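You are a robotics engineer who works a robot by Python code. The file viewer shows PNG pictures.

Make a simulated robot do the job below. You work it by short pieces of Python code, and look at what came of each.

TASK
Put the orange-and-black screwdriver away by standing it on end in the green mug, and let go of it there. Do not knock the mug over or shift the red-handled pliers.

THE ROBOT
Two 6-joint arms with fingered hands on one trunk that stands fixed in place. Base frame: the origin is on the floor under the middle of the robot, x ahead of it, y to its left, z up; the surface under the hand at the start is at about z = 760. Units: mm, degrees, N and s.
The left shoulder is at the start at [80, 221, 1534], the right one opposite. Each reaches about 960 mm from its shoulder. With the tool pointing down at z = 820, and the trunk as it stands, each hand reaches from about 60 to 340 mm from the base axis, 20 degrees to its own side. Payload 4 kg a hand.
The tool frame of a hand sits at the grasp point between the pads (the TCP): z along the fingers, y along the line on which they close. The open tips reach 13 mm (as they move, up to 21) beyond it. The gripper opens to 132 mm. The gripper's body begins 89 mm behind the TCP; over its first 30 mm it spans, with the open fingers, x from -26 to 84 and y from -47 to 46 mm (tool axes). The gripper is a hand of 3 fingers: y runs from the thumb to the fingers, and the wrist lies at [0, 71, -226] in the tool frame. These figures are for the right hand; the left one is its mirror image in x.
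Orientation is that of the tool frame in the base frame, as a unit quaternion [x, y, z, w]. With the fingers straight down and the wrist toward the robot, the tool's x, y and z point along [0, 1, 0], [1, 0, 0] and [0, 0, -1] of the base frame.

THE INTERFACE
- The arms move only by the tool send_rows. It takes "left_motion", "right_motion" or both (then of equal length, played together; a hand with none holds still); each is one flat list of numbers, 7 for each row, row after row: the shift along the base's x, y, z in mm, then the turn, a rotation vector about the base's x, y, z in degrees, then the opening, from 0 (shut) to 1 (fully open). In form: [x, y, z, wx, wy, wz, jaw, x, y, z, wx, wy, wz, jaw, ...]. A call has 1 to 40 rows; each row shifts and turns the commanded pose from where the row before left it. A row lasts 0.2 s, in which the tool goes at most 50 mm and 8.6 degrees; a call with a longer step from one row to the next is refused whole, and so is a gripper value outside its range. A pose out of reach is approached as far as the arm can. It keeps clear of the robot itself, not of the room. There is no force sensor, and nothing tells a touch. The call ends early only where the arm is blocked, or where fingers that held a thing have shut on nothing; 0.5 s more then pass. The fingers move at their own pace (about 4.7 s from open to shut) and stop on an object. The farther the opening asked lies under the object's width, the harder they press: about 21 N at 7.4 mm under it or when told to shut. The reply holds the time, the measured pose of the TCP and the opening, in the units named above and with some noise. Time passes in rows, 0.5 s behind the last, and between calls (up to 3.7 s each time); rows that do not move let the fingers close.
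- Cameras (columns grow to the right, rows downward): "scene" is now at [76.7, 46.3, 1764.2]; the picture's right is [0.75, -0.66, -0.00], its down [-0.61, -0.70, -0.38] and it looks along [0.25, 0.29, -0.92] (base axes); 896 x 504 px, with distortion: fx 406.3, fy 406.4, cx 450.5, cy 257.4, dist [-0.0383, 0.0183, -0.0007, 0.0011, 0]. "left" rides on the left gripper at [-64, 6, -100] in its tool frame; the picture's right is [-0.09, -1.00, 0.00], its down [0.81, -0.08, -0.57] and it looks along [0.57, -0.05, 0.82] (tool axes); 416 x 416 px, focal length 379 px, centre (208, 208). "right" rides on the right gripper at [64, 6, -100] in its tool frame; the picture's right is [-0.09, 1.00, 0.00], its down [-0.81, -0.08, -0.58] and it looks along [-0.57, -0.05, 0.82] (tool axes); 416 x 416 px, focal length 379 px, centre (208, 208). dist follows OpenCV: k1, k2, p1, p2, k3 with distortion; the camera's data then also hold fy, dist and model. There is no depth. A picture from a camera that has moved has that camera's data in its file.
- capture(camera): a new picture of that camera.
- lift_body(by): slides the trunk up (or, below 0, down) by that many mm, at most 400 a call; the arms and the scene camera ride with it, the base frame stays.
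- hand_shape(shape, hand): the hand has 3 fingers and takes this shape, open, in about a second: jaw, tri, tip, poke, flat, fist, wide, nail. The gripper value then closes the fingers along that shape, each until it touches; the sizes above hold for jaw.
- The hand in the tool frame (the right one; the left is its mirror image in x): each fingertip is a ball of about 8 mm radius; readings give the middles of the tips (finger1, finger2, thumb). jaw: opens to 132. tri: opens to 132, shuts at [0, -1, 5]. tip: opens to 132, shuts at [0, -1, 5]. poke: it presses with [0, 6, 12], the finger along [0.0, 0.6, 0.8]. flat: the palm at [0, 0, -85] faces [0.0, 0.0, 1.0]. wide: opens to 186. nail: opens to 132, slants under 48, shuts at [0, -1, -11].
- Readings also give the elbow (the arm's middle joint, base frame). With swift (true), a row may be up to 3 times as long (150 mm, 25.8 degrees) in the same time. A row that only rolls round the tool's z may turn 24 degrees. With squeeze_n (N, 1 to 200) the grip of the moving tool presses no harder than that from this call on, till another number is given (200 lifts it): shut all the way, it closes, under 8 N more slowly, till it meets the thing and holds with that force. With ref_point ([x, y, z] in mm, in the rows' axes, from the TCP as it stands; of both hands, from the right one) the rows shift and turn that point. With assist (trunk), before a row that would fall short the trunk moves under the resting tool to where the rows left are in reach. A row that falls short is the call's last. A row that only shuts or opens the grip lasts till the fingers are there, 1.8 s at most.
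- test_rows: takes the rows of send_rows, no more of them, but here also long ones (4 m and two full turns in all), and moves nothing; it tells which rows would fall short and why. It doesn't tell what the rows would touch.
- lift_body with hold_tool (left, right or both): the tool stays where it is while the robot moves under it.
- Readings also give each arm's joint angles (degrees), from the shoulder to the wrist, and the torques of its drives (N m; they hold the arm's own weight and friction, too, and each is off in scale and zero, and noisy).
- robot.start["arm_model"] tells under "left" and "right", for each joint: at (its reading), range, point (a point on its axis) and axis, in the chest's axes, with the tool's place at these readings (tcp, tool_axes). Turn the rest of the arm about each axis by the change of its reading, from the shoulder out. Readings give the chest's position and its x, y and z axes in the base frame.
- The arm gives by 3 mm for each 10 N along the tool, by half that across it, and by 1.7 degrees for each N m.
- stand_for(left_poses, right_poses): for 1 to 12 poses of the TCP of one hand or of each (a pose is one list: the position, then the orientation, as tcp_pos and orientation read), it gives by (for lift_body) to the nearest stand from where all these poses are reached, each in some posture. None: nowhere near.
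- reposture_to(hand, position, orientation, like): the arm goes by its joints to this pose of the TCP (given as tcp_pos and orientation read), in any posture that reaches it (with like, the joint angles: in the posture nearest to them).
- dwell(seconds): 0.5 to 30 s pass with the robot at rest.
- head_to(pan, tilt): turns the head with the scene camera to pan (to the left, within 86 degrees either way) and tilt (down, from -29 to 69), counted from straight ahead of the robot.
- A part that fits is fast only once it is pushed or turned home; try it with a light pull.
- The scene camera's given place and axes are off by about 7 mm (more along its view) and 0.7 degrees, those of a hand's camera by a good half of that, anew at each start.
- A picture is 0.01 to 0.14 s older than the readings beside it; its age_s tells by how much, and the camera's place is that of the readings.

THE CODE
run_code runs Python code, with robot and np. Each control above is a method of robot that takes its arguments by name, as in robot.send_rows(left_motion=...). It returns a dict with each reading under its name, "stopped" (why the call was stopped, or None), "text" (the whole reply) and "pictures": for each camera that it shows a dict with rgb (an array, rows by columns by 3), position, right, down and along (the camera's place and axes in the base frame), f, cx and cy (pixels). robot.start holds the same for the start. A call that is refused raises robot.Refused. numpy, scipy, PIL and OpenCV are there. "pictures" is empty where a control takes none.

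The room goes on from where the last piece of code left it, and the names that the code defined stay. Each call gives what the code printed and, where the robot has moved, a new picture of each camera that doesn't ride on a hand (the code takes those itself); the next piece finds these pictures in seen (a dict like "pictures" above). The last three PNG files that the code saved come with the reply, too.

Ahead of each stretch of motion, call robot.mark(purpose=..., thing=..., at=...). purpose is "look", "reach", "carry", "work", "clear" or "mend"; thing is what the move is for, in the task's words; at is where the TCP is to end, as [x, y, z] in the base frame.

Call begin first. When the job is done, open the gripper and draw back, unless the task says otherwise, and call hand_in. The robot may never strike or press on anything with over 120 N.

Request:
begin()

```text
The code runs in /workdir/runs/start0.
clock: 0.0
left_tcp_pos: [728.7, 220.9, 1003.1]
left_orientation: [0.684, 0.686, 0.175, 0.173]
left_width: 132.2
left_shape: jaw
left_fingertips: [[-12.1, 73.5, 4.1], [11.9, 74.0, 5.2], [0.0, -75.0, 3.7]]
left_joint angles: [0.0, 36.6, 0.0, 56.8, 0.0, -104.6, 0.1]
left_joint torques: [0.5, 20.02, 0.11, 7.28, 0.2, -0.16, -0.11]
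left_elbow: [337.2, 220.7, 1256.8]
right_tcp_pos: [665.6, -149.4, 1009.5]
right_orientation: [0.707, 0.707, -0.001, -0.001]
right_width: 131.9
right_shape: jaw
right_fingertips: [[12.0, 73.7, 4.7], [-10.9, 73.8, 4.9], [-0.5, -74.7, 4.2]]
right_joint angles: [-6.2, 56.5, 0.0, 19.6, 4.5, -115.7, 6.7]
right_joint torques: [0.5, 31.71, -0.47, 5.09, -0.27, -0.56, -0.05]
right_elbow: [411.4, -183.1, 1358.0]
trunk travel left (down, up): [-786.0, 54.0]
chest position: [5.2, 0.5, 1534.1]
chest axes: [[1.0, -0.0004, -0.0039], [0.0004, 1.0, -0.0002], [0.0039, 0.0002, 1.0]]
head pan, tilt: [49.0, 67.4]
at 0 s; pictures: scene
```

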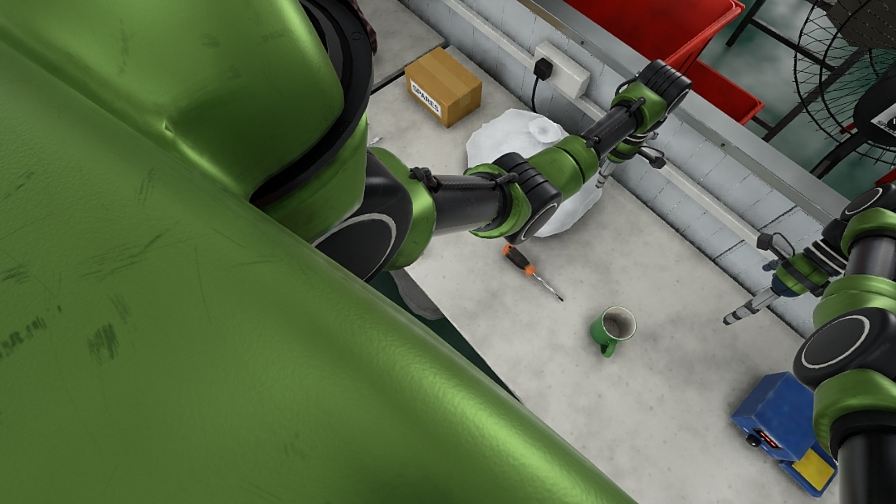

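```python
from PIL import Image
import json
s=robot.start
print({k:v for k,v in s.items() if k not in('pictures','text')})
print({k:v for k,v in s['pictures']['scene'].items() if k!='rgb'})
P={}
for c in ['scene','left','right']:
    r=robot.capture(camera=c); P[c]=r['pictures'][c]
    print({k:v for k,v in P[c].items() if k!='rgb'})
    im=Image.fromarray(P[c]['rgb']); im=im.resize((im.width*2,im.height*2),Image.LANCZOS); im.save(c+'.png')
```

```text
{'stopped': None, 'clock': 0.0, 'left_tcp_pos': [728.7, 220.9, 1003.1], 'left_orientation': [0.684, 0.686, 0.175, 0.173], 'left_width': 132.2, 'left_shape': 'jaw', 'left_fingertips': [[-12.1, 73.5, 4.1], [11.9, 74.0, 5.2], [0.0, -75.0, 3.7]], 'left_joint angles': [0.0, 36.6, 0.0, 56.8, 0.0, -104.6, 0.1], 'left_joint torques': [0.5, 20.02, 0.11, 7.28, 0.2, -0.16, -0.11], 'left_elbow': [337.2, 220.7, 1256.8], 'right_tcp_pos': [665.6, -149.4, 1009.5], 'right_orientation': [0.707, 0.707, -0.001, -0.001], 'right_width': 131.9, 'right_shape': 'jaw', 'right_fingertips': [[12.0, 73.7, 4.7], [-10.9, 73.8, 4.9], [-0.5, -74.7, 4.2]], 'right_joint angles': [-6.2, 56.5, 0.0, 19.6, 4.5, -115.7, 6.7], 'right_joint torques': [0.5, 31.71, -0.47, 5.09, -0.27, -0.56, -0.05], 'right_elbow': [411.4, -183.1, 1358.0], 'trunk travel left (down, up)': [-786.0, 54.0], 'chest position': [5.2, 0.5, 1534.1], 'chest axes': [[1.0, -0.0004, -0.0039], [0.0004, 1.0, -0.0002], [0.0039, 0.0002, 1.0]], 'head pan, tilt': [49.0, 67.4], 'arm_model': {'left': {'at': [0.01, 36.64, 0.0, 56.76, 0.02, -104.59, 0.1], 'range': [[-107.0, 107.0], [-66.0, 124.0], [0.0, 0.0], [2.0, 147.0], [-164.0, 164.0], [-115.0, 115.0], [-172.0, 172.0]], 'point': [[73.6, 220.4, 104.1], [74.0, 220.5, 0.5], [141.5, 220.5, -89.5], [329.3, 220.6, -276.8], [441.0, 220.6, -307.7], [673.1, 220.6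, -293.0], [659.7, 220.6, -361.8]], 'axis': [[-0.0039, -0.0002, 1.0], [0.0001, -1.0, -0.0002], [0.0, 0.0, 0.0], [0.0001, -1.0, -0.0002], [-0.998, -0.0001, -0.0632], [0.0001, -1.0, 0.0001], [0.1903, 0.0001, 0.9817]], 'slides': [False, False, False, False, False, False, False], 'tcp': [720.7, 220.7, -524.6], 'tool_axes': [[-0.0018, 1.0, 0.0002], [0.8743, 0.0015, 0.4853], [0.4853, 0.0011, -0.8743]]}, 'right': {'at': [-6.24, 56.46, 0.0, 19.57, 4.45, -115.67, 6.74], 'range': [[-107.0, 107.0], [-66.0, 124.0], [0.0, 0.0], [2.0, 147.0], [-164.0, 164.0], [-115.0, 115.0], [-172.0, 172.0]], 'point': [[73.6, -221.2, 104.0], [74.0, -221.2, 0.4], [167.5, -211.0, -61.4], [406.2, -184.9, -173.9], [502.9, -174.3, -236.8], [727.5, -149.8, -292.1], [682.8, -149.7, -346.0]], 'axis': [[0.0039, 0.0002, -1.0], [0.1088, -0.9941, 0.0002], [0.0, 0.0, 0.0], [0.1088, -0.9941, 0.0002], [0.9656, 0.1056, -0.2377], [0.0901, -0.9931, -0.0752], [-0.6382, 0.0004, -0.7699]], 'slides': [False, False, False, False, False, False, False], 'tcp': [658.1, -149.7, -518.1], 'tool_axes': [[0.0003, 1.0, 0.0003], [1.0, -0.0003, 0.006], [0.006, 0.0003, -1.0]]}}}
{'position': array([  76.7,   46.3, 1764.2]), 'right': array([ 0.7546, -0.6562, -0.0028]), 'down': array([-0.6075, -0.697 , -0.381 ]), 'along': array([ 0.2481,  0.2892, -0.9246]), 'f': 406.3, 'cx': 450.5, 'cy': 257.4, 'fy': 406.4, 'dist': array([-0.0383,  0.0183, -0.0007,  0.0011,  0.    ]), 'model': 'radial', 'age_s': 0.025}
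{'position': array([  76.7,   46.3, 1764.2]), 'right': array([ 0.7546, -0.6562, -0.0028]), 'down': array([-0.6075, -0.697 , -0.381 ]), 'along': array([ 0.2481,  0.2892, -0.9246]), 'f': 406.3, 'cx': 450.5, 'cy': 257.4, 'fy': 406.4, 'dist': array([-0.0383,  0.0183, -0.0007,  0.0011,  0.    ]), 'model': 'radial', 'age_s': 0.025}
{'position': array([ 686.1,  157.1, 1094.3]), 'right': array([-0.8738, -0.0947, -0.477 ]), 'down': array([-0.3435,  0.8146,  0.4674]), 'along': array([ 0.3442,  0.5724, -0.7443]), 'f': 379.4, 'cx': 208.0, 'cy': 208.0, 'age_s': 0.047}
{'position': array([ 670.8,  -85.6, 1109.7]), 'right': array([ 0.9956, -0.0932, -0.003 ]), 'down': array([-0.0745, -0.8142,  0.5758]), 'along': array([-0.0561, -0.5731, -0.8175]), 'f': 379.4, 'cx': 208.0, 'cy': 208.0, 'age_s': 0.036}
at 0 s; pictures: scene.png, left.png, right.png
```

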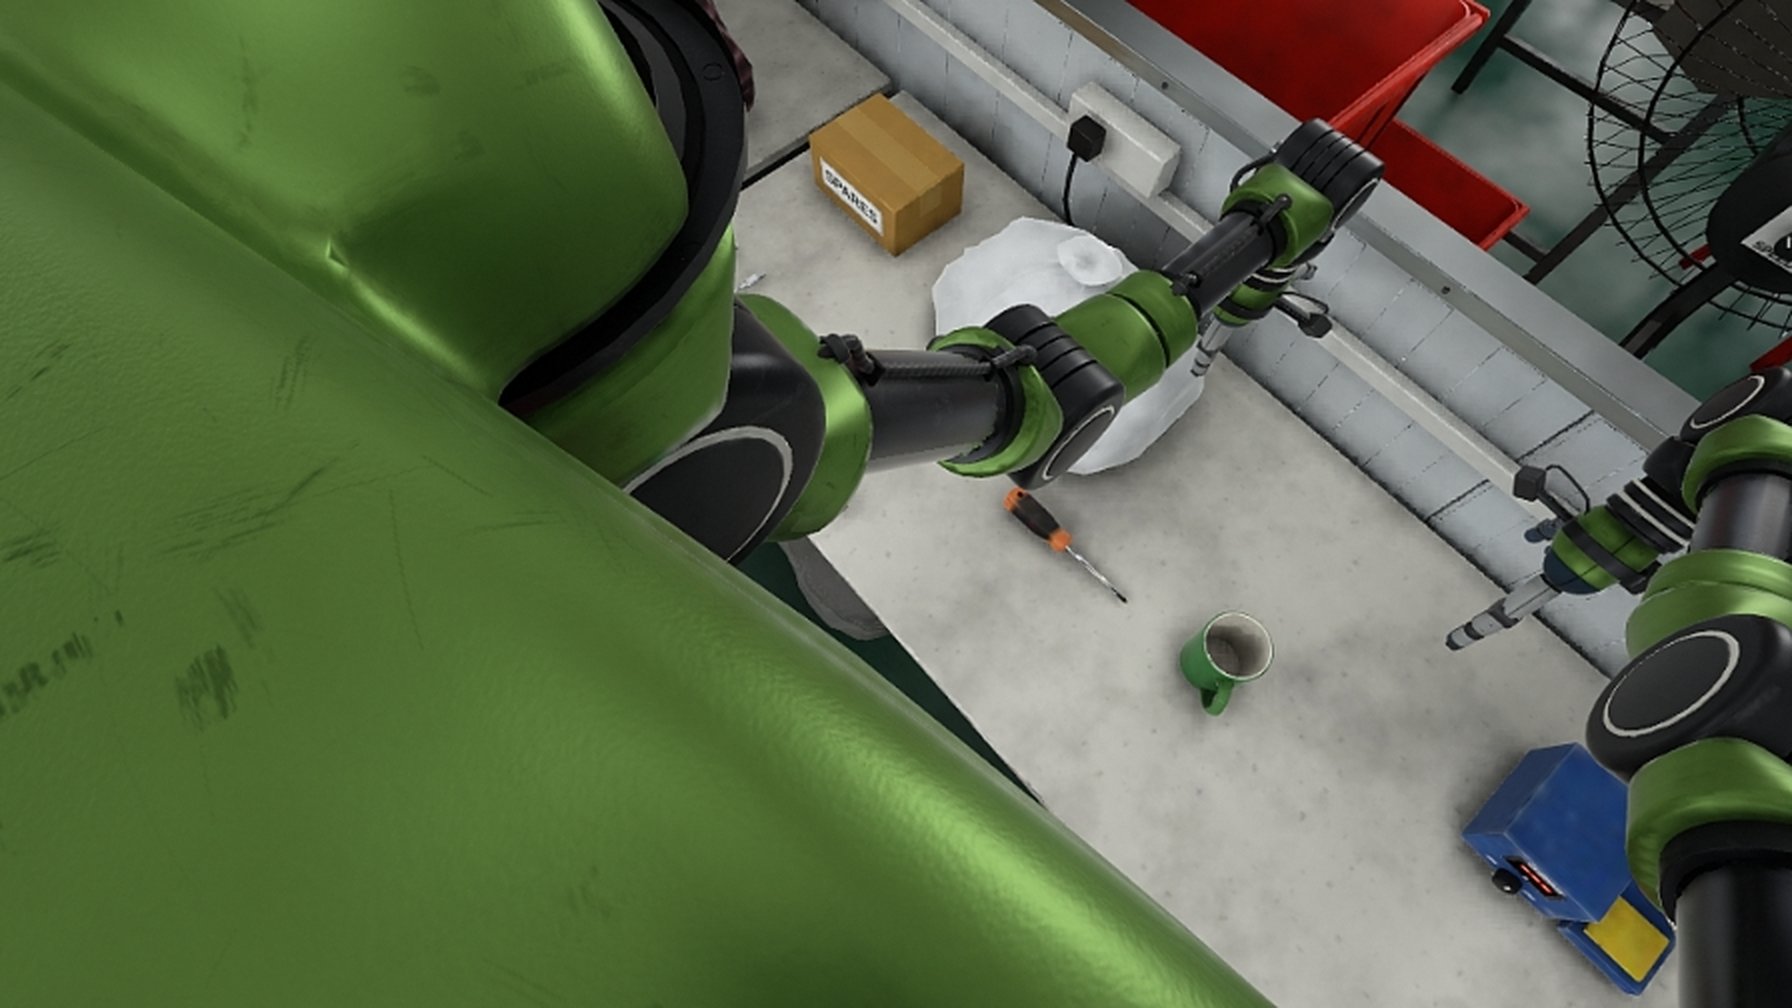

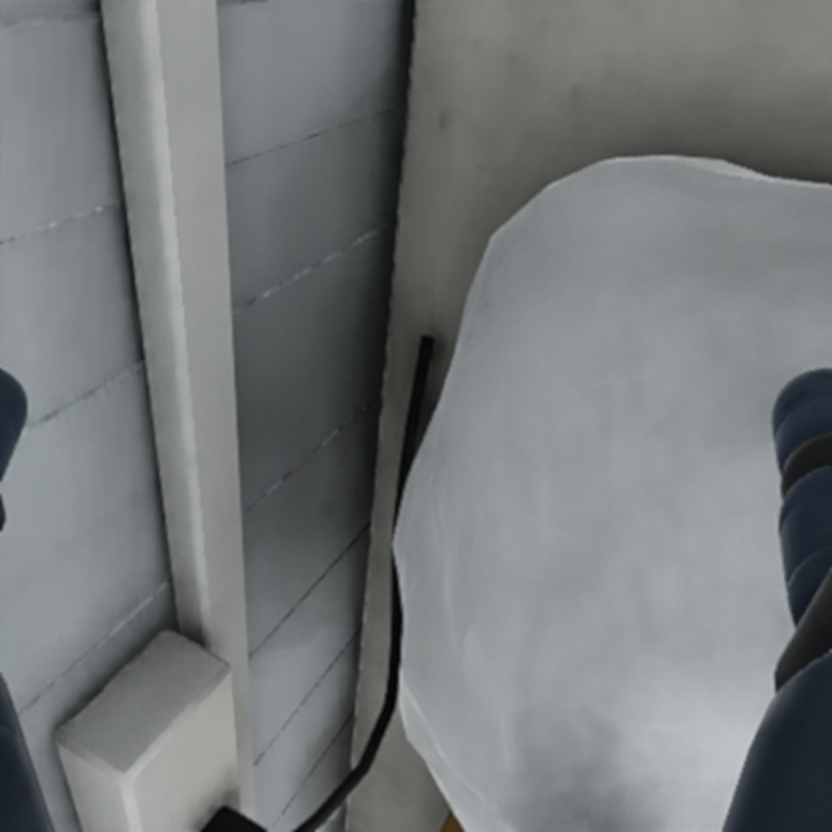

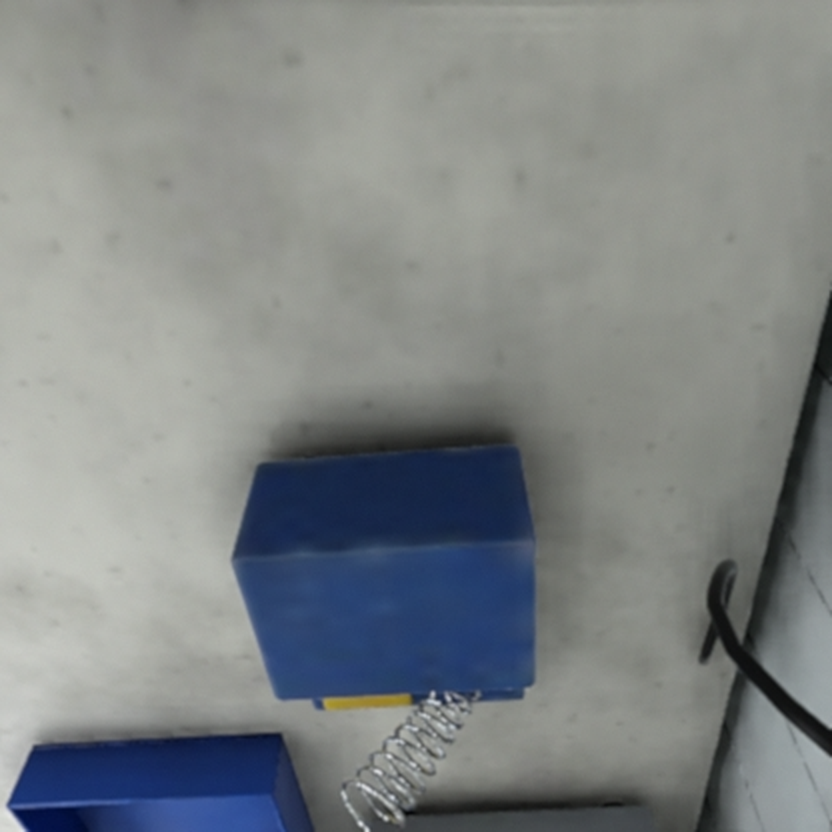

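```python
import cv2
from scipy.spatial.transform import Rotation as R
def ray(p,u,v):
    if 'dist' in p:
        K=np.array([[p['f'],0,p['cx']],[0,p['fy'],p['cy']],[0,0,1]])
        x,y=cv2.undistortPoints(np.array([[[u,v]]],float),K,np.array(p['dist']))[0,0]
    else: x,y=(u-p['cx'])/p['f'],(v-p['cy'])/p['f']
    d=p['along']+x*p['right']+y*p['down']; return d/np.linalg.norm(d)
def hit(p,u,v,z):
    d=ray(p,u,v); return p['position']+d*(z-p['position'][2])/d[2]
def proj(p,X):
    X=np.atleast_2d(X)-p['position']; x=X@p['right']/(X@p['along']); y=X@p['down']/(X@p['along'])
    if 'dist' in p:
        k1,k2,p1,p2,k3=p['dist']; r2=x*x+y*y; a=1+k1*r2+k2*r2*r2
        x,y=x*a+2*p1*x*y+p2*(r2+2*x*x), y*a+p1*(r2+2*y*y)+2*p2*x*y
    return np.c_[p['cx']+p['f']*x,p['cy']+p.get('fy',p['f'])*y]
def crop(p,box,k,name):
    im=Image.fromarray(p['rgb']).crop(box); im.resize((im.width*k,im.height*k),Image.BICUBIC).save(name)
S0=P['scene']
crop(S0,(490,230,580,315),10,'a.png'); crop(S0,(575,290,655,370),10,'b.png'); crop(S0,(350,110,440,200),10,'c.png')
print(hit(S0,505,247,773),hit(S0,532,272,773),hit(S0,563,300,765),hit(S0,619,323,855),hit(S0,607,331,760),hit(S0,376,140,765))
print(hit(S0,410,275,760),hit(S0,520,400,760),hit(S0,650,210,760),hit(S0,760,300,760))
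```

```text
[471.87620205 283.47224628 773.        ] [475.49202028 186.03494363 773.        ] [484.11459847  81.23735531 765.        ] [503.89583912 -43.74302908 855.        ] [510.17559284 -46.49292729 760.        ] [427.01570915 798.26683873 765.        ]
[233.04873967 392.60507265 760.        ] [231.51412933 -19.64613057 760.        ] [865.72588812  99.3418559  760.        ] [ 872.02304221 -257.08654002  760.        ]
at 0 s; pictures: a.png, b.png, c.png
```

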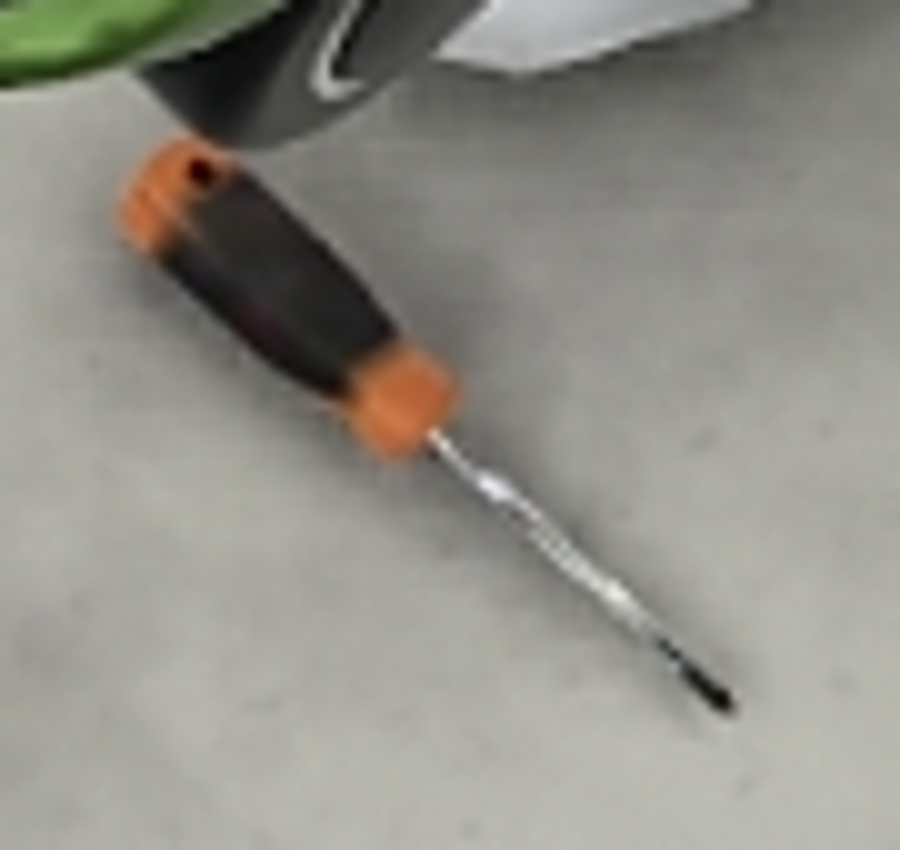

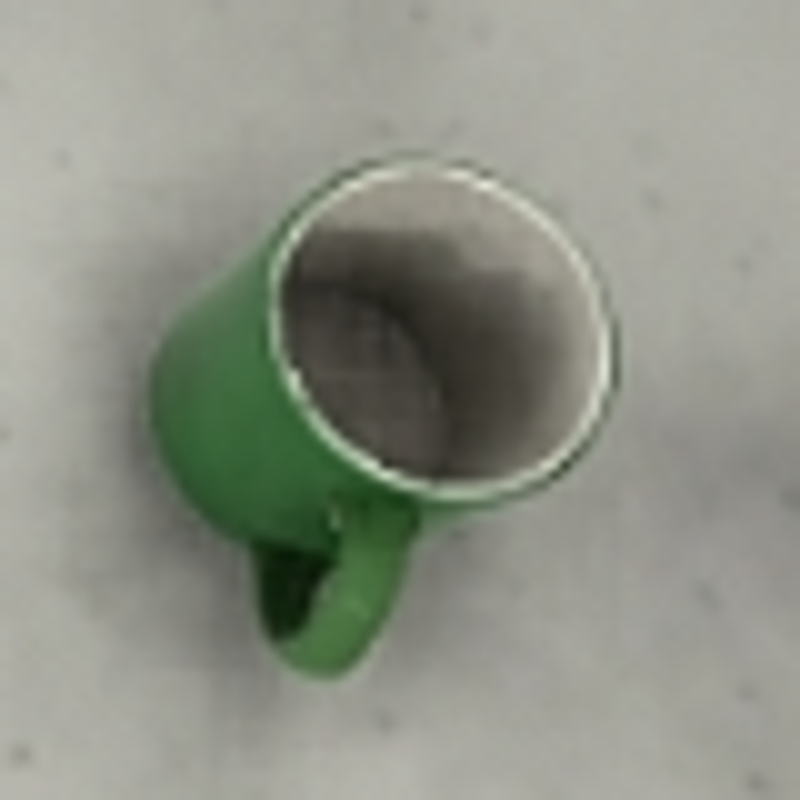

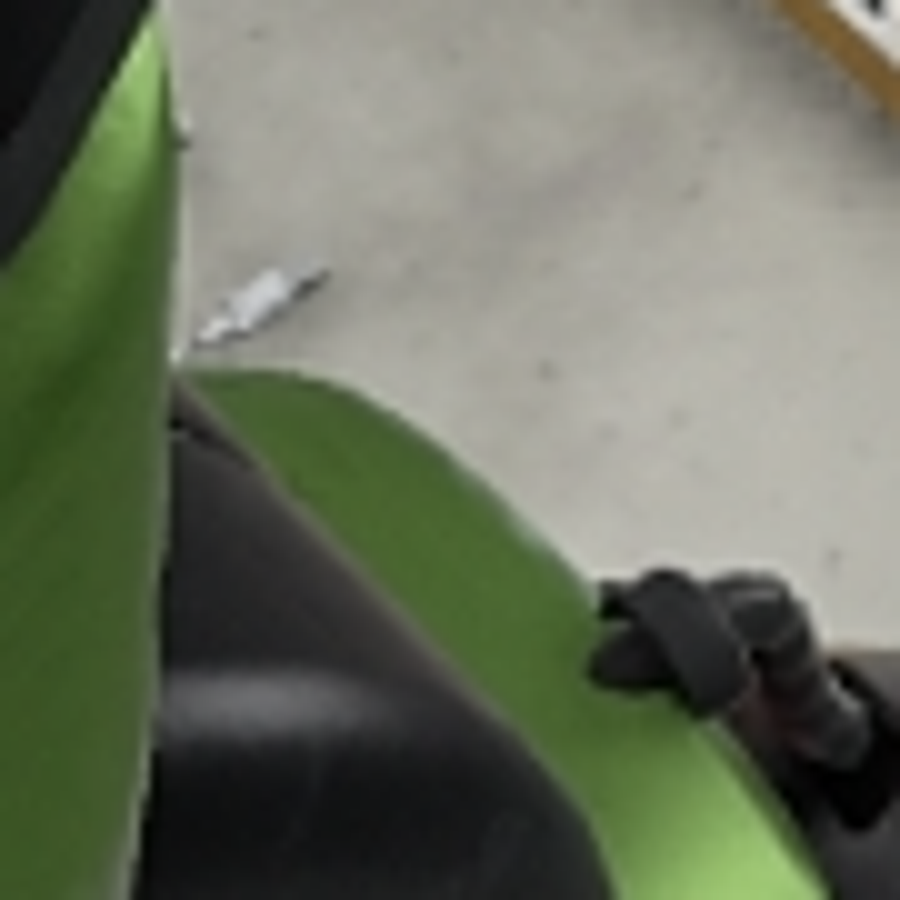

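```python
from scipy.optimize import least_squares
AM=s['arm_model']['left']
def fk(q,chest=np.array([5.2,0.5,1534.1]),C=np.array(s['chest axes']).T,M=AM,pts=False):
    Rm=np.eye(3); t=np.zeros(3); out=[]
    for i in range(7):
        a=np.array(M['axis'][i]); p=np.array(M['point'][i])
        out.append(chest+C@(Rm@p+t))
        if np.linalg.norm(a)<.5: continue
        r=R.from_rotvec(a/np.linalg.norm(a)*np.radians(q[i]-M['at'][i])).as_matrix()
        t=t+Rm@(p-r@p); Rm=Rm@r
    pos=chest+C@(Rm@np.array(M['tcp'])+t); T=C@Rm@np.array(M['tool_axes']).T
    return (pos,T,out) if pts else (pos,T)
print(fk(s['left_joint angles']))
idx=[0,1,3,4,5,6]; lo=np.array(AM['range'])[idx,0]; hi=np.array(AM['range'])[idx,1]
def ik(pos,T,q0,dz=0):
    ch=np.array([5.2,0.5,1534.1+dz])
    def f(x):
        q=np.zeros(7); q[idx]=x; p,t=fk(q,ch)
        return np.r_[p-pos,300*R.from_matrix(t@T.T).as_rotvec()]
    r=least_squares(f,np.clip(np.array(q0)[idx],lo+.01,hi-.01),bounds=(lo,hi))
    q=np.zeros(7); q[idx]=r.x; return q,np.linalg.norm(r.fun)
T0=np.array([[0,1,0],[1,0,0],[0,0,-1.]]).T
Rz=lambda a:R.from_euler('z',a,degrees=True).as_matrix(); Rx=lambda a:R.from_euler('x',a,degrees=True).as_matrix(); Ry=lambda a:R.from_euler('y',a,degrees=True).as_matrix()
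np.set_printoptions(precision=1,suppress=True,linewidth=150)
for dz in [0,-50,-100,-150]:
    qg,e=ik(np.array([474,232,775.]),Rz(3)@T0,s['left_joint angles'],dz); print('dz',dz,'grasp',qg,round(e,1))
    q2,e=ik(np.array([474,232,880.]),Rz(3)@T0,qg,dz); print('   pre',q2,round(e,1))
    for yaw in [60,30,0,-30,-60,-90]:
        T=Rz(yaw-90)@Rx(68)@T0
        h=np.array([np.cos(np.radians(yaw)),np.sin(np.radians(yaw)),0])
        tip=np.array([505,-45,768])-22*h; p=tip+150*T[:,0]
        q2,e=ik(p,T,q2,dz); q3,e3=ik(p+[0,0,115],T,q2,dz)
        print('   yaw',yaw,q2,round(e,1),q3,round(e3,1))
# mug rim
rim=np.array([(420,160),(510,185),(585,255),(615,350),(585,445),(520,490),(450,500),(365,475),(295,405),(270,315),(295,230),(350,178)])/10+[575-.5,290-.5]
for z in [845,855,865]:
    X=np.array([hit(S0,u,v,z) for u,v in rim]); r=least_squares(lambda c:np.linalg.norm(X[:,:2]-c[:2],axis=1)-c[2],[500,-40,40]); print(z,r.x,r.fun)
base=np.array([(165,335),(150,395),(165,460),(200,510),(245,542)])/10+[575-.5,290-.5]
X=np.array([hit(S0,u,v,762) for u,v in base]); print(X); r=least_squares(lambda c:np.linalg.norm(X[:,:2]-c[:2],axis=1)-39,[500,-40]); print(r.x,r.fun)
print(hit(S0,575+32,290+67,820))
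```

```text
(array([ 723.70754805,  220.77613072, 1006.45959623]), array([[-1.24533447e-03,  8.76277468e-01,  4.81737983e-01],
       [ 1.00000090e+00,  9.44610672e-04,  9.62272430e-04],
       [ 3.55770630e-04,  4.81737494e-01, -8.76276624e-01]]))
dz 0 grasp [  1.8  25.    0.   33.8   0.8 -98.8   1. ] 0.0
   pre [   1.8   16.4    0.    61.3    0.9 -115.     1.4] 38.6
   yaw 60 [ -48.8   42.5    0.    12.1  -33.3 -113.    45.4] 71.5 [ -48.2   52.9    0.     2.   -34.2 -115.    47.3] 35.5
   yaw 30 [ -53.1   37.8    0.    12.1  -53.5 -101.2   34.8] 22.7 [ -53.3   49.5    0.     2.   -53.6 -109.1   35.2] 36.9
   yaw 0 [-54.   36.8   0.    2.  -74.9 -83.7  37.1] 26.3 [-55.5  43.6   0.    2.  -73.  -94.5  32.4] 95.9
   yaw -30 [ -47.5   29.9    0.     2.  -108.8  -66.4   46.6] 67.9 [ -50.8   35.     0.     2.  -103.9  -75.7   43.1] 148.2
   yaw -60 [ -30.    27.1    0.     2.  -164.   -52.1   70.5] 80.7 [ -30.7   30.2    0.     2.  -164.   -57.7   73.5] 165.9
   yaw -90 [ -37.8   27.5    0.     2.  -164.   -50.5   64.4] 159.5 [ -38.4   30.1    0.     2.  -164.   -57.3   69.6] 220.7
dz -50 grasp [   1.8   17.7    0.    54.9    0.8 -112.7    1.2] 0.0
   pre [   1.7   13.     0.    69.9    1.  -115.     1.6] 80.7
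   yaw 60 [ -48.8   47.7    0.     6.6  -33.4 -115.    46.5] 46.8 [ -47.5   55.3    0.     2.   -35.6 -115.    46.7] 61.5
   yaw 30 [ -53.3   45.5    0.     2.   -53.  -102.8   37.6] 3.0 [ -53.2   52.9    0.     2.   -54.2 -113.9   32.8] 61.0
   yaw 0 [-54.8  39.5   0.    2.  -74.  -88.4  35.4] 57.6 [-55.8  47.2   0.    2.  -72.4 -99.2  29.4] 123.3
   yaw -30 [ -48.9   31.8    0.     2.  -107.   -70.4   45.5] 103.6 [ -52.4   38.1    0.     2.  -101.1  -80.    40.2] 180.7
   yaw -60 [ -30.3   28.3    0.     2.  -164.   -54.6   71.8] 118.3 [ -30.9   31.9    0.     2.  -164.   -59.8   74.7] 201.4
   yaw -90 [ -38.1   28.5    0.     2.  -164.   -53.5   66.7] 184.3 [ -38.5   31.6    0.     2.  -164.   -60.    71.7] 250.1
dz -100 grasp [   1.8   16.5    0.    60.8    0.9 -115.     1.4] 34.3
   pre [   1.7    6.7    0.    83.4    1.1 -115.     1.8] 119.3
   yaw 60 [ -48.4   52.3    0.     2.   -33.8 -115.    47.4] 32.6 [ -46.8   57.8    0.     2.   -37.1 -115.    45.8] 94.5
   yaw 30 [ -53.3   48.5    0.     2.   -53.4 -107.7   35.8] 29.3 [ -52.4   56.1    0.     2.   -55.7 -115.    30.5] 85.6
   yaw 0 [-55.3  42.6   0.    2.  -73.2 -93.1  33.2] 87.4 [ -55.9   51.3    0.     2.   -71.9 -103.6   25.7] 148.5
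   yaw -30 [ -50.4   34.2    0.     2.  -104.7  -74.5   43.8] 138.1 [-53.9  42.    0.    2.  -97.7 -84.3  35.9] 211.4
   yaw -60 [ -30.6   29.7    0.     2.  -164.   -57.    73.1] 155.0 [ -31.1   34.     0.     2.  -164.   -61.5   75.8] 235.9
   yaw -90 [ -38.3   29.7    0.     2.  -164.   -56.5   68.9] 212.0 [ -38.6   33.5    0.     2.  -164.   -62.1   73.8] 279.8
dz -150 grasp [   1.7   13.6    0.    68.7    1.  -115.     1.5] 76.6
   pre [   1.6    1.     0.    95.8    1.2 -115.     2. ] 154.1
   yaw 60 [ -47.7   54.5    0.     2.   -35.1 -115.    46.9] 52.3 [ -46.    60.6    0.     2.   -39.  -115.    44.4] 127.9
   yaw 30 [ -53.3   51.9    0.     2.   -54.  -112.4   33.6] 54.0 [ -51.3   59.4    0.     2.   -57.4 -115.    27.6] 113.0
   yaw 0 [-55.7  46.1   0.    2.  -72.6 -97.8  30.4] 115.3 [ -55.9   55.9    0.     2.   -71.6 -107.9   21.2] 171.3
   yaw -30 [ -51.9   37.1    0.     2.  -102.   -78.7   41.2] 171.1 [-55.3  47.    0.    2.  -93.7 -88.8  29.9] 239.8
   yaw -60 [ -30.8   31.4    0.     2.  -164.   -59.2   74.3] 190.8 [ -31.2   36.4    0.     2.  -164.   -62.7   76.7] 269.3
   yaw -90 [ -38.5   31.1    0.     2.  -164.   -59.2   71.1] 241.2 [ -38.5   35.8    0.     2.  -164.   -63.7   75.6] 309.4
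845 [509.1 -43.4  39.8] [ 0.5  0.4  0.3 -0.1 -0.3 -0.6 -0.2  0.8  0.7 -0.2 -1.  -0.4]
855 [504.4 -42.4  39.4] [ 0.5  0.4  0.3 -0.1 -0.3 -0.6 -0.2  0.8  0.7 -0.2 -1.  -0.4]
865 [499.7 -41.4  38.9] [ 0.5  0.4  0.3 -0.1 -0.3 -0.6 -0.1  0.8  0.7 -0.2 -1.  -0.4]
[[494.4  -6.3 762. ]
 [480.2 -14.  762. ]
 [470.7 -27.4 762. ]
 [467.9 -41.5 762. ]
 [470.3 -54.1 762. ]]
[507.  -42.6] [-0.5  0.3  0.4  0.1 -0.5]
[438.3 -80.7 820. ]
at 0 s; pictures: none, as the robot has not moved
```

```python
lo[2]=14
def ikm(pos,T,q0,dz=0):
    q0=np.array(q0,float); q,e=ik(pos,T,q0,dz)
    if e>.1:
        q0=q0.copy(); q0[3]=70; q0[1]=10; q2,e2=ik(pos,T,q0,dz)
        if e2<e: q,e=q2,e2
    return q,e
for dz in [0,-40,-80]:
    for pit in [0,10,15,20,28]:
        T=Rz(3)@Ry(-pit)@T0
        qg,e=ikm(np.array([474,232,775.]),T,s['left_joint angles'],dz)
        q2,e2=ikm(np.array([474,232,860.]),T,qg,dz); print('dz',dz,'pitch',pit,qg,round(e,1),'pre',q2,round(e2,1))
    for yaw in [45,30,15,0,-15,-30,-45,-60]:
        T=Rz(yaw-90)@Rx(68)@T0
        h=np.array([np.cos(np.radians(yaw)),np.sin(np.radians(yaw)),0])
        tip=np.array([505,-45,768])-22*h; p=tip+150*T[:,0]
        q2,e=ikm(p,T,q2,dz); q3,e3=ikm(p+115*T[:,0],T,q2,dz)
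        print('   yaw',yaw,q2,round(e,1),q3,round(e3,1))
```

```text
dz 0 pitch 0 [  1.8  25.    0.   33.8   0.8 -98.8   1. ] 0.0 pre [   1.8   16.8    0.    59.6    0.9 -115.     1.3] 21.3
dz 0 pitch 10 [  1.7  13.7   0.   53.1   0.7 -96.8   1.2] 0.0 pre [   1.7    7.9    0.    76.1    0.7 -114.     1.4] 0.0
dz 0 pitch 15 [  1.7   9.6   0.   59.1   0.6 -93.7   1.3] 0.0 pre [   1.7    4.5    0.    80.6    0.6 -110.1    1.4] 0.0
dz 0 pitch 20 [  1.6   5.9   0.   63.8   0.5 -89.7   1.3] 0.0 pre [   1.6    1.2    0.    84.4    0.5 -105.6    1.5] 0.0
dz 0 pitch 28 [  1.5   0.8   0.   69.3   0.3 -82.    1.5] 0.0 pre [  1.5  -3.7   0.   89.1   0.3 -97.4   1.6] 0.0
   yaw 45 [ -51.3   39.4    0.    14.   -43.9 -108.4   38.4] 48.0 [ -46.7   45.2    0.    14.   -49.8 -115.    32.7] 11.6
   yaw 30 [ -53.1   36.9    0.    14.   -53.7 -101.8   33.9] 22.7 [ -48.6   26.4    0.    50.1  -64.5 -114.1    9.1] 0.0
   yaw 15 [-54.1  29.2   0.   24.3 -63.9 -96.2  26.5] 0.0 [ -49.3   18.4    0.    62.5  -70.4 -102.8   -0.7] 0.0
   yaw 0 [-53.3  14.8   0.   48.  -72.7 -87.2  13. ] 0.0 [-48.9  11.4   0.   72.2 -73.3 -89.2  -8.1] 0.0
   yaw -15 [-50.5   6.1   0.   59.9 -79.2 -72.3   5.9] 0.0 [-47.    5.3   0.   79.9 -74.  -73.5 -14.5] 0.0
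   yaw -30 [-45.1  -0.    0.   67.2 -85.5 -53.9   1.9] 0.0 [-43.4   0.5   0.   85.5 -72.5 -55.9 -21.2] 0.0
   yaw -45 [-37.3  -3.4   0.   70.9 -93.9 -32.9   1.3] 0.0 [-38.2  -2.6   0.   89.  -66.9 -37.1 -31.2] 0.0
   yaw -60 [ -28.4   -3.8    0.    71.2 -118.5  -11.5   17.5] 0.0 [-32.1  -3.8   0.   90.2 -45.9 -19.1 -56.1] 0.0
dz -40 pitch 0 [   1.8   18.7    0.    51.7    0.8 -110.4    1.2] 0.0 pre [   1.8   15.6    0.    63.9    0.9 -115.     1.4] 55.7
dz -40 pitch 10 [   1.7   10.2    0.    65.3    0.7 -105.5    1.3] 0.0 pre [   1.7    5.7    0.    82.5    0.7 -115.     1.5] 25.9
dz -40 pitch 15 [   1.7    6.5    0.    70.3    0.6 -101.8    1.3] 0.0 pre [   1.7    3.2    0.    87.9    0.6 -115.     1.5] 8.2
dz -40 pitch 20 [  1.6   3.1   0.   74.4   0.5 -97.6   1.4] 0.0 pre [   1.6    0.4    0.    92.     0.5 -112.4    1.5] 0.0
dz -40 pitch 28 [  1.5  -1.9   0.   79.4   0.3 -89.5   1.5] 0.0 pre [   1.5   -4.5    0.    96.7    0.3 -104.2    1.6] 0.0
   yaw 45 [ -51.3   41.6    0.    14.   -44.6 -112.4   37.4] 26.6 [ -45.9   47.1    0.    14.   -51.4 -115.    31.4] 40.4
   yaw 30 [ -53.2   39.2    0.    14.   -54.2 -105.8   32.8] 0.3 [ -47.9   23.2    0.    61.3  -68.4 -115.     0.7] 12.5
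   yaw 15 [ -54.1   20.4    0.    47.4  -66.  -102.3   13.4] 0.0 [ -49.3   16.8    0.    71.4  -72.2 -105.2   -8. ] 0.0
   yaw 0 [-53.3  10.5   0.   61.6 -72.5 -90.    4.1] 0.0 [-48.9  10.3   0.   80.4 -73.3 -91.2 -14.9] 0.0
   yaw -15 [-50.5   2.8   0.   71.4 -76.8 -74.   -2.4] 0.0 [-47.    4.5   0.   87.6 -72.2 -75.5 -21.3] 0.0
   yaw -30 [-45.1  -3.    0.   77.8 -80.  -54.9  -7.5] 0.0 [-43.4  -0.2   0.   93.1 -68.4 -58.2 -28.8] 0.0
   yaw -45 [-37.3  -6.3   0.   81.2 -82.5 -33.2 -12.3] 0.0 [-38.2  -3.3   0.   96.4 -59.4 -40.2 -40.8] 0.0
   yaw -60 [-28.4  -6.6   0.   81.5 -79.8 -10.3 -21.9] 0.0 [-32.1  -4.5   0.   97.6 -34.9 -24.3 -67.9] 0.0
dz -80 pitch 0 [   1.8   16.8    0.    59.3    0.9 -115.     1.3] 17.0 pre [   1.7   11.9    0.    72.4    1.  -115.     1.6] 88.7
dz -80 pitch 10 [   1.7    8.1    0.    75.     0.7 -113.1    1.4] 0.0 pre [   1.7    3.     0.    89.4    0.8 -115.     1.6] 54.7
dz -80 pitch 15 [   1.7    4.7    0.    79.5    0.6 -109.2    1.4] 0.0 pre [   1.6    0.7    0.    94.3    0.7 -115.     1.6] 35.8
dz -80 pitch 20 [   1.6    1.4    0.    83.3    0.5 -104.7    1.5] 0.0 pre [   1.6   -1.     0.    98.4    0.5 -115.     1.6] 16.3
dz -80 pitch 28 [  1.5  -3.6   0.   88.1   0.3 -96.5   1.6] 0.0 pre [   1.5   -4.6    0.   103.4    0.3 -110.8    1.7] 0.0
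   yaw 45 [ -51.1   43.7    0.    14.   -45.7 -115.    36.3] 10.1 [ -45.2   49.2    0.    14.   -53.1 -115.    29.8] 68.2
   yaw 30 [ -53.1   27.7    0.    42.7  -59.9 -115.    17.3] 2.7 [ -47.3   20.8    0.    71.2  -72.3 -115.    -7.5] 24.5
   yaw 15 [ -54.1   16.7    0.    60.2  -68.2 -105.8    4.7] 0.0 [ -49.3   16.3    0.    78.9  -74.1 -107.3  -14.9] 0.0
   yaw 0 [-53.3   7.9   0.   72.1 -72.6 -92.3  -3.4] 0.0 [-48.9  10.    0.   87.4 -73.6 -93.1 -21.4] 0.0
   yaw -15 [-50.5   0.6   0.   80.9 -74.8 -75.8  -9.8] 0.0 [-47.    4.4   0.   94.4 -70.6 -77.6 -27.8] 0.0
   yaw -30 [-45.1  -5.    0.   86.9 -75.3 -56.4 -15.8] 0.0 [-43.4  -0.2   0.   99.7 -64.8 -60.9 -35.9] 0.0
   yaw -45 [-37.3  -8.3   0.   90.1 -72.4 -34.7 -24.5] 0.0 [-38.2  -3.3   0.  103.1 -53.2 -43.9 -49.1] 0.0
   yaw -60 [-28.4  -8.6   0.   90.4 -49.4 -13.4 -52.8] 0.0 [-32.1  -4.4   0.  104.2 -28.1 -30.  -75.6] 0.0
at 0 s; pictures: none, as the robot has not moved
```

```python
for z in [765,800,840]:
    print(z,[hit(S0,u,v,z)[:2] for u,v in [(543,237),(570,228),(598,198)]],[hit(P['left'],u,v,z)[:2] for u,v in [(415,92),(330,78),(275,92)]])
from scipy.spatial.transform import Slerp
def bez(pts,t):
    pts=[np.array(p,float) for p in pts]
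    while len(pts)>1: pts=[(1-t)*a+t*b for a,b in zip(pts,pts[1:])]
    return pts[0]
ease=lambda t:t*t*(3-2*t)
def rows_of(p0,Ta,poses):
    out=[]
    for p,T,j in poses:
        out+=list(p-p0)+list(np.degrees(R.from_matrix(T@Ta.T).as_rotvec()))+[j]; p0,Ta=p,T
    a=np.array(out).reshape(-1,7); print('rows',len(a),'max step',np.linalg.norm(a[:,:3],axis=1).max(),np.linalg.norm(a[:,3:6],axis=1).max())
    return [float(x) for x in out]
def sl(A,B,t): return Slerp([0,1],R.from_matrix([A,B]))(min(max(t,0),1)).as_matrix()
def pose(r): return np.array(r['left_tcp_pos']),R.from_quat(r['left_orientation']).as_matrix()
cp,cT=pose(s)
p1=np.array([472,228,870.]); T1=Rz(3)@Ry(-12)@T0
n=13
path=[(bez([cp,[560,215,985],p1+[8,0,50],p1],ease(i/n)),sl(cT,T1,ease(i/n)**2),1-.5*i/n) for i in range(1,n+1)]
rows=rows_of(cp,cT,path)
q=s['left_joint angles']
for p,T,j in path:
    q,e=ikm(p,T,q); print(p,q,round(e,1))
print(robot.test_rows(left_motion=rows)['text'])
```

```text
765 [array([573.6, 238.9]), array([649.4, 209.1]), array([780.1, 221.2])] [array([678.2, 235.1]), array([742.4, 238.9]), array([786.1, 261. ])]
800 [array([556.2, 232.1]), array([629.3, 203.4]), array([755.5, 215.1])] [array([679. , 226.8]), array([736.4, 230.2]), array([775.4, 250. ])]
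840 [array([536.3, 224.4]), array([606.4, 196.9]), array([727.3, 208.1])] [array([680. , 217.3]), array([729.6, 220.3]), array([763.3, 237.4])]
rows 13 max step 39.704042118249596 2.520479555698156
[ 720.3  220.6 1002.1] [  -0.1   36.2    0.    56.9   -0.1 -104.5    0.3] 0.0
[697.5 220.  999.1] [  -0.1   31.6    0.    64.1   -0.  -107.3    0.4] 0.0
[665.1 219.5 993.3] [  -0.2   25.8    0.    72.5   -0.  -110.2    0.5] 0.0
[627.8 219.4 984.4] [  -0.2   19.9    0.    80.2    0.  -112.4    0.6] 0.0
[590.1 220.1 972.1] [  -0.1   14.3    0.    86.2    0.1 -113.8    0.7] 0.0
[555.4 221.4 956.9] [   0.     9.7    0.    90.     0.2 -114.4    0.8] 0.0
[526.3 223.1 939.8] [   0.3    6.2    0.    91.6    0.3 -114.5    0.9] 0.0
[504.  224.9 922.2] [   0.6    4.2    0.    91.3    0.4 -114.4    1. ] 0.0
[488.6 226.4 905.4] [   0.8    3.5    0.    89.4    0.5 -114.3    1.2] 0.0
[479.2 227.4 890.9] [   1.     3.8    0.    86.6    0.6 -114.3    1.4] 0.0
[474.4 227.8 879.7] [   1.1    4.7    0.    83.7    0.8 -114.3    1.7] 0.0
[472.5 228.  872.5] [   1.2    5.5    0.    81.4    0.9 -114.3    1.9] 0.0
[472. 228. 870.] [   1.2    5.9    0.    80.4    1.  -114.3    2. ] 0.0
every row is in reach
left fingertips at the last pose, as now bent (base frame): [[544.0, 220.0, 882.0], [543.0, 244.0, 882.0], [398.0, 224.0, 851.0]]
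at 0 s; pictures: scene
```

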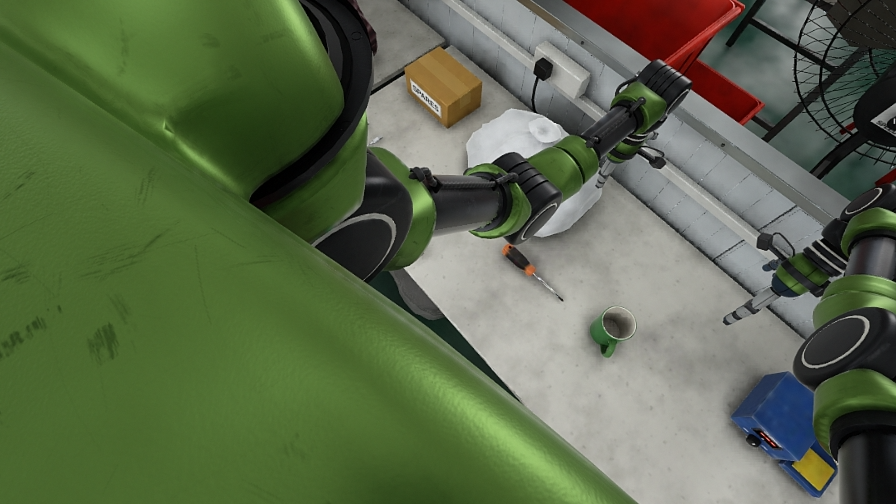

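```python
p1=np.array([470,228,865.]); T1=Rz(3)@Ry(-13)@T0
path=[(bez([cp,[560,212,985],p1+[4,0,50],p1],ease(i/n)),sl(cT,T1,ease(i/n)**2.3),1-.5*i/n) for i in range(1,n+1)]
robot.mark(purpose="reach",thing="orange-and-black screwdriver",at=p1.tolist())
r=robot.send_rows(left_motion=rows_of(cp,cT,path)); print(r['text']); cp,cT=p1,T1
r1=robot.capture(camera='left'); L1=r1['pictures']['left']; crop(L1,(0,0,416,416),2,'left.png')
print({k:np.round(v,4).tolist() for k,v in L1.items() if k!='rgb'})
```

```text
rows 13 max step 40.51740327552343 2.5350024698792075
clock: 3.9
left_tcp_pos: [469.5, 227.6, 866.9]
left_orientation: [0.685, 0.72, 0.08, 0.079]
left_width: 66.5
left_shape: jaw
left_fingertips: [[-12.3, 41.0, 5.3], [12.2, 41.3, 5.6], [0.5, -42.4, 3.6]]
left_joint angles: [1.3, 4.2, 0.0, 82.3, 1.0, -113.4, 1.7]
left_joint torques: [0.45, 9.27, 0.1, 7.4, 0.16, -0.5, -0.11]
left_elbow: [146.4, 226.3, 1160.2]
right_tcp_pos: [664.4, -149.7, 1009.3]
right_orientation: [0.707, 0.707, -0.002, -0.001]
right_width: 131.9
right_shape: jaw
right_fingertips: [[12.0, 73.7, 4.7], [-10.9, 73.8, 4.9], [-0.5, -74.7, 4.2]]
right_joint angles: [-6.2, 57.2, 0.0, 17.9, 4.4, -114.9, 6.7]
right_joint torques: [0.51, 32.58, -0.45, 5.03, -0.26, -0.57, -0.05]
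right_elbow: [414.0, -184.3, 1362.5]
left joints allow a turn about the tool's z of: [180.0, -170.0]
trunk travel left (down, up): [-786.0, 54.0]
chest position: [4.9, -0.2, 1534.3]
chest axes: [[1.0, 0.0, -0.003], [0.0, 1.0, -0.0002], [0.003, 0.0002, 1.0]]
head pan, tilt: [49.0, 67.4]
{'position': [454.6, 164.8, 964.9], 'right': [-0.9645, -0.1426, -0.2226], 'down': [-0.2439, 0.805, 0.5409], 'along': [0.1021, 0.5759, -0.8111], 'f': 379.4, 'cx': 208.0, 'cy': 208.0, 'age_s': 0.036}
at 4 s; pictures: scene, left.png
```

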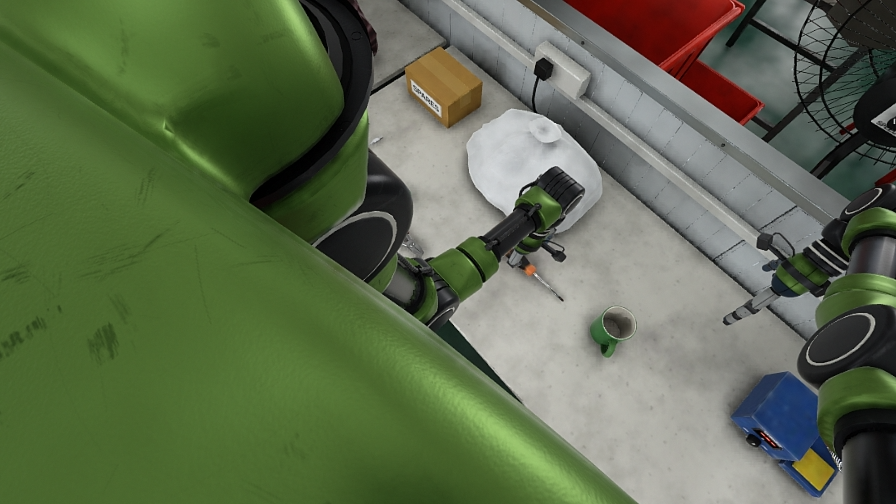

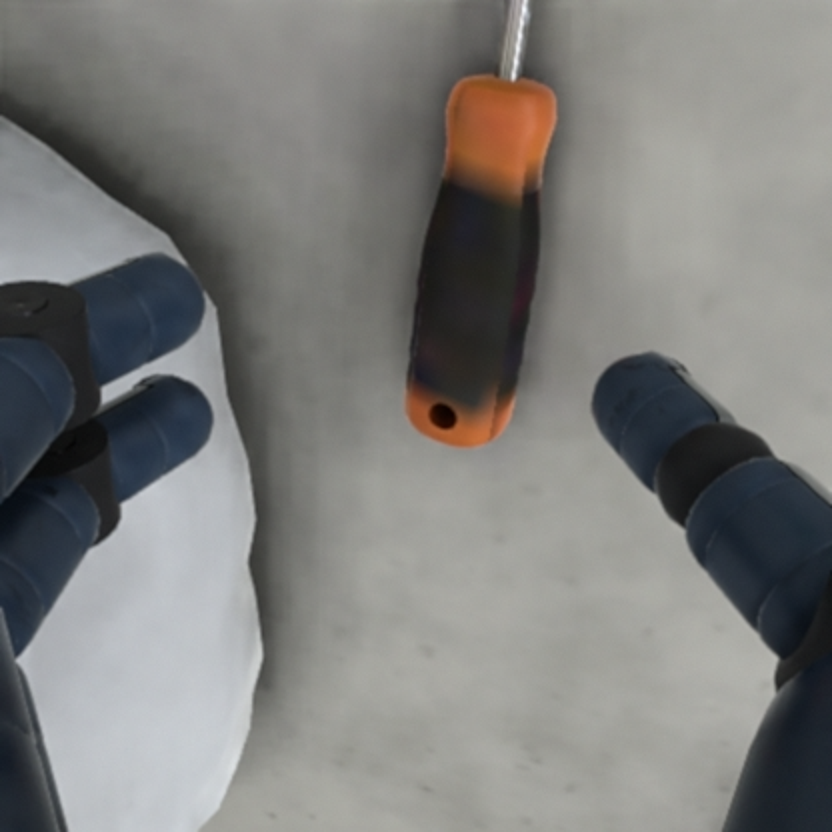

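```python
def tri(*obs):
    A=np.zeros((3,3)); b=np.zeros(3)
    for p,u,v in obs:
        d=ray(p,u,v); M=np.eye(3)-np.outer(d,d); A+=M; b+=M@p['position']
    X=np.linalg.solve(A,b)
    return [p['position']+ray(p,u,v)*((X-p['position'])@ray(p,u,v)) for p,u,v in obs]
for o in [0,.5]:
    print('hole',tri((S0,510-o,247.2-o),(L1,221.5-o,207.7-o)))
    print('junction',tri((S0,533-o,273.2-o),(L1,254.7-o,40-o)))
for z in [768,774,780]:
    print(z)
    for (a,b) in [((447,110),(556,120)),((443,175),(541,185)),((420,265),(536,280)),((406,392),(516,402))]:
        A=hit(L1,a[0]/2,a[1]/2,z);B=hit(L1,b[0]/2,b[1]/2,z); print('  ',(A+B)/2,np.linalg.norm(A-B))
    print('  butt',hit(L1,229,222,z),'junc',hit(L1,254.7,40,z),'shaft',hit(L1,260,0,z))
S1=seen['scene']; crop(S1,(495,225,585,310),10,'a.png'); crop(S1,(380,215,450,285),10,'b.png'); crop(L1,(170,0,320,240),4,'c.png')
p,T=pose(r1); print(proj(S1,p+np.array(r1['left_fingertips'])@T.T), proj(L1,p+np.array(r1['left_fingertips'])@T.T)*2)
print(hit(S1,414,244,765))
```

```text
hole [array([463.5, 264.1, 817.1]), array([466.7, 266.4, 818.9])]
junction [array([466. , 178.9, 795.7]), array([468.7, 195.8, 799.1])]
hole [array([464.7, 266.7, 814.2]), array([467.3, 268.4, 815.6])]
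junction [array([466.8, 181. , 793.6]), array([469.1, 196.2, 796.6])]
768
   [471.7 209.9 768. ] 27.125626911306007
   [470.7 226.  768. ] 25.627033661098718
   [469.5 251.9 768. ] 32.73588767712912
   [466.8 293.5 768. ] 34.54697308351633
  butt [464.3 311.3 768. ] junc [471.3 201.7 768. ] shaft [472.5 184.7 768. ]
774
   [471.1 208.5 774. ] 26.299046101413495
   [470.2 224.1 774. ] 24.846118465737703
   [469.  249.3 774. ] 31.738349200426335
   [466.5 289.5 774. ] 33.49424663099679
  butt [464.  306.8 774. ] junc [470.8 200.6 774. ] shaft [472.  184.1 774. ]
780
   [470.6 207.1 780. ] 25.472465291520987
   [469.7 222.3 780. ] 24.06520327037663
   [468.6 246.6 780. ] 30.74081072372361
   [466.1 285.6 780. ] 32.441520178477205
  butt [463.7 302.4 780. ] junc [470.3 199.4 780. ] shaft [471.4 183.5 780. ]
Traceback (most recent call last):
  File "code7", line 17, in <module>
    p,T=pose(r1); print(proj(S1,p+np.array(r1['left_fingertips'])@T.T), proj(L1,p+np.array(r1['left_fingertips'])@T.T)*2)
        ~~~~^^^^
  File "code5", line 17, in pose
    def pose(r): return np.array(r['left_tcp_pos']),R.from_quat(r['left_orientation']).as_matrix()
                                 ~^^^^^^^^^^^^^^^^
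KeyError: 'left_tcp_pos'
at 4 s; pictures: a.png, b.png, c.png
```

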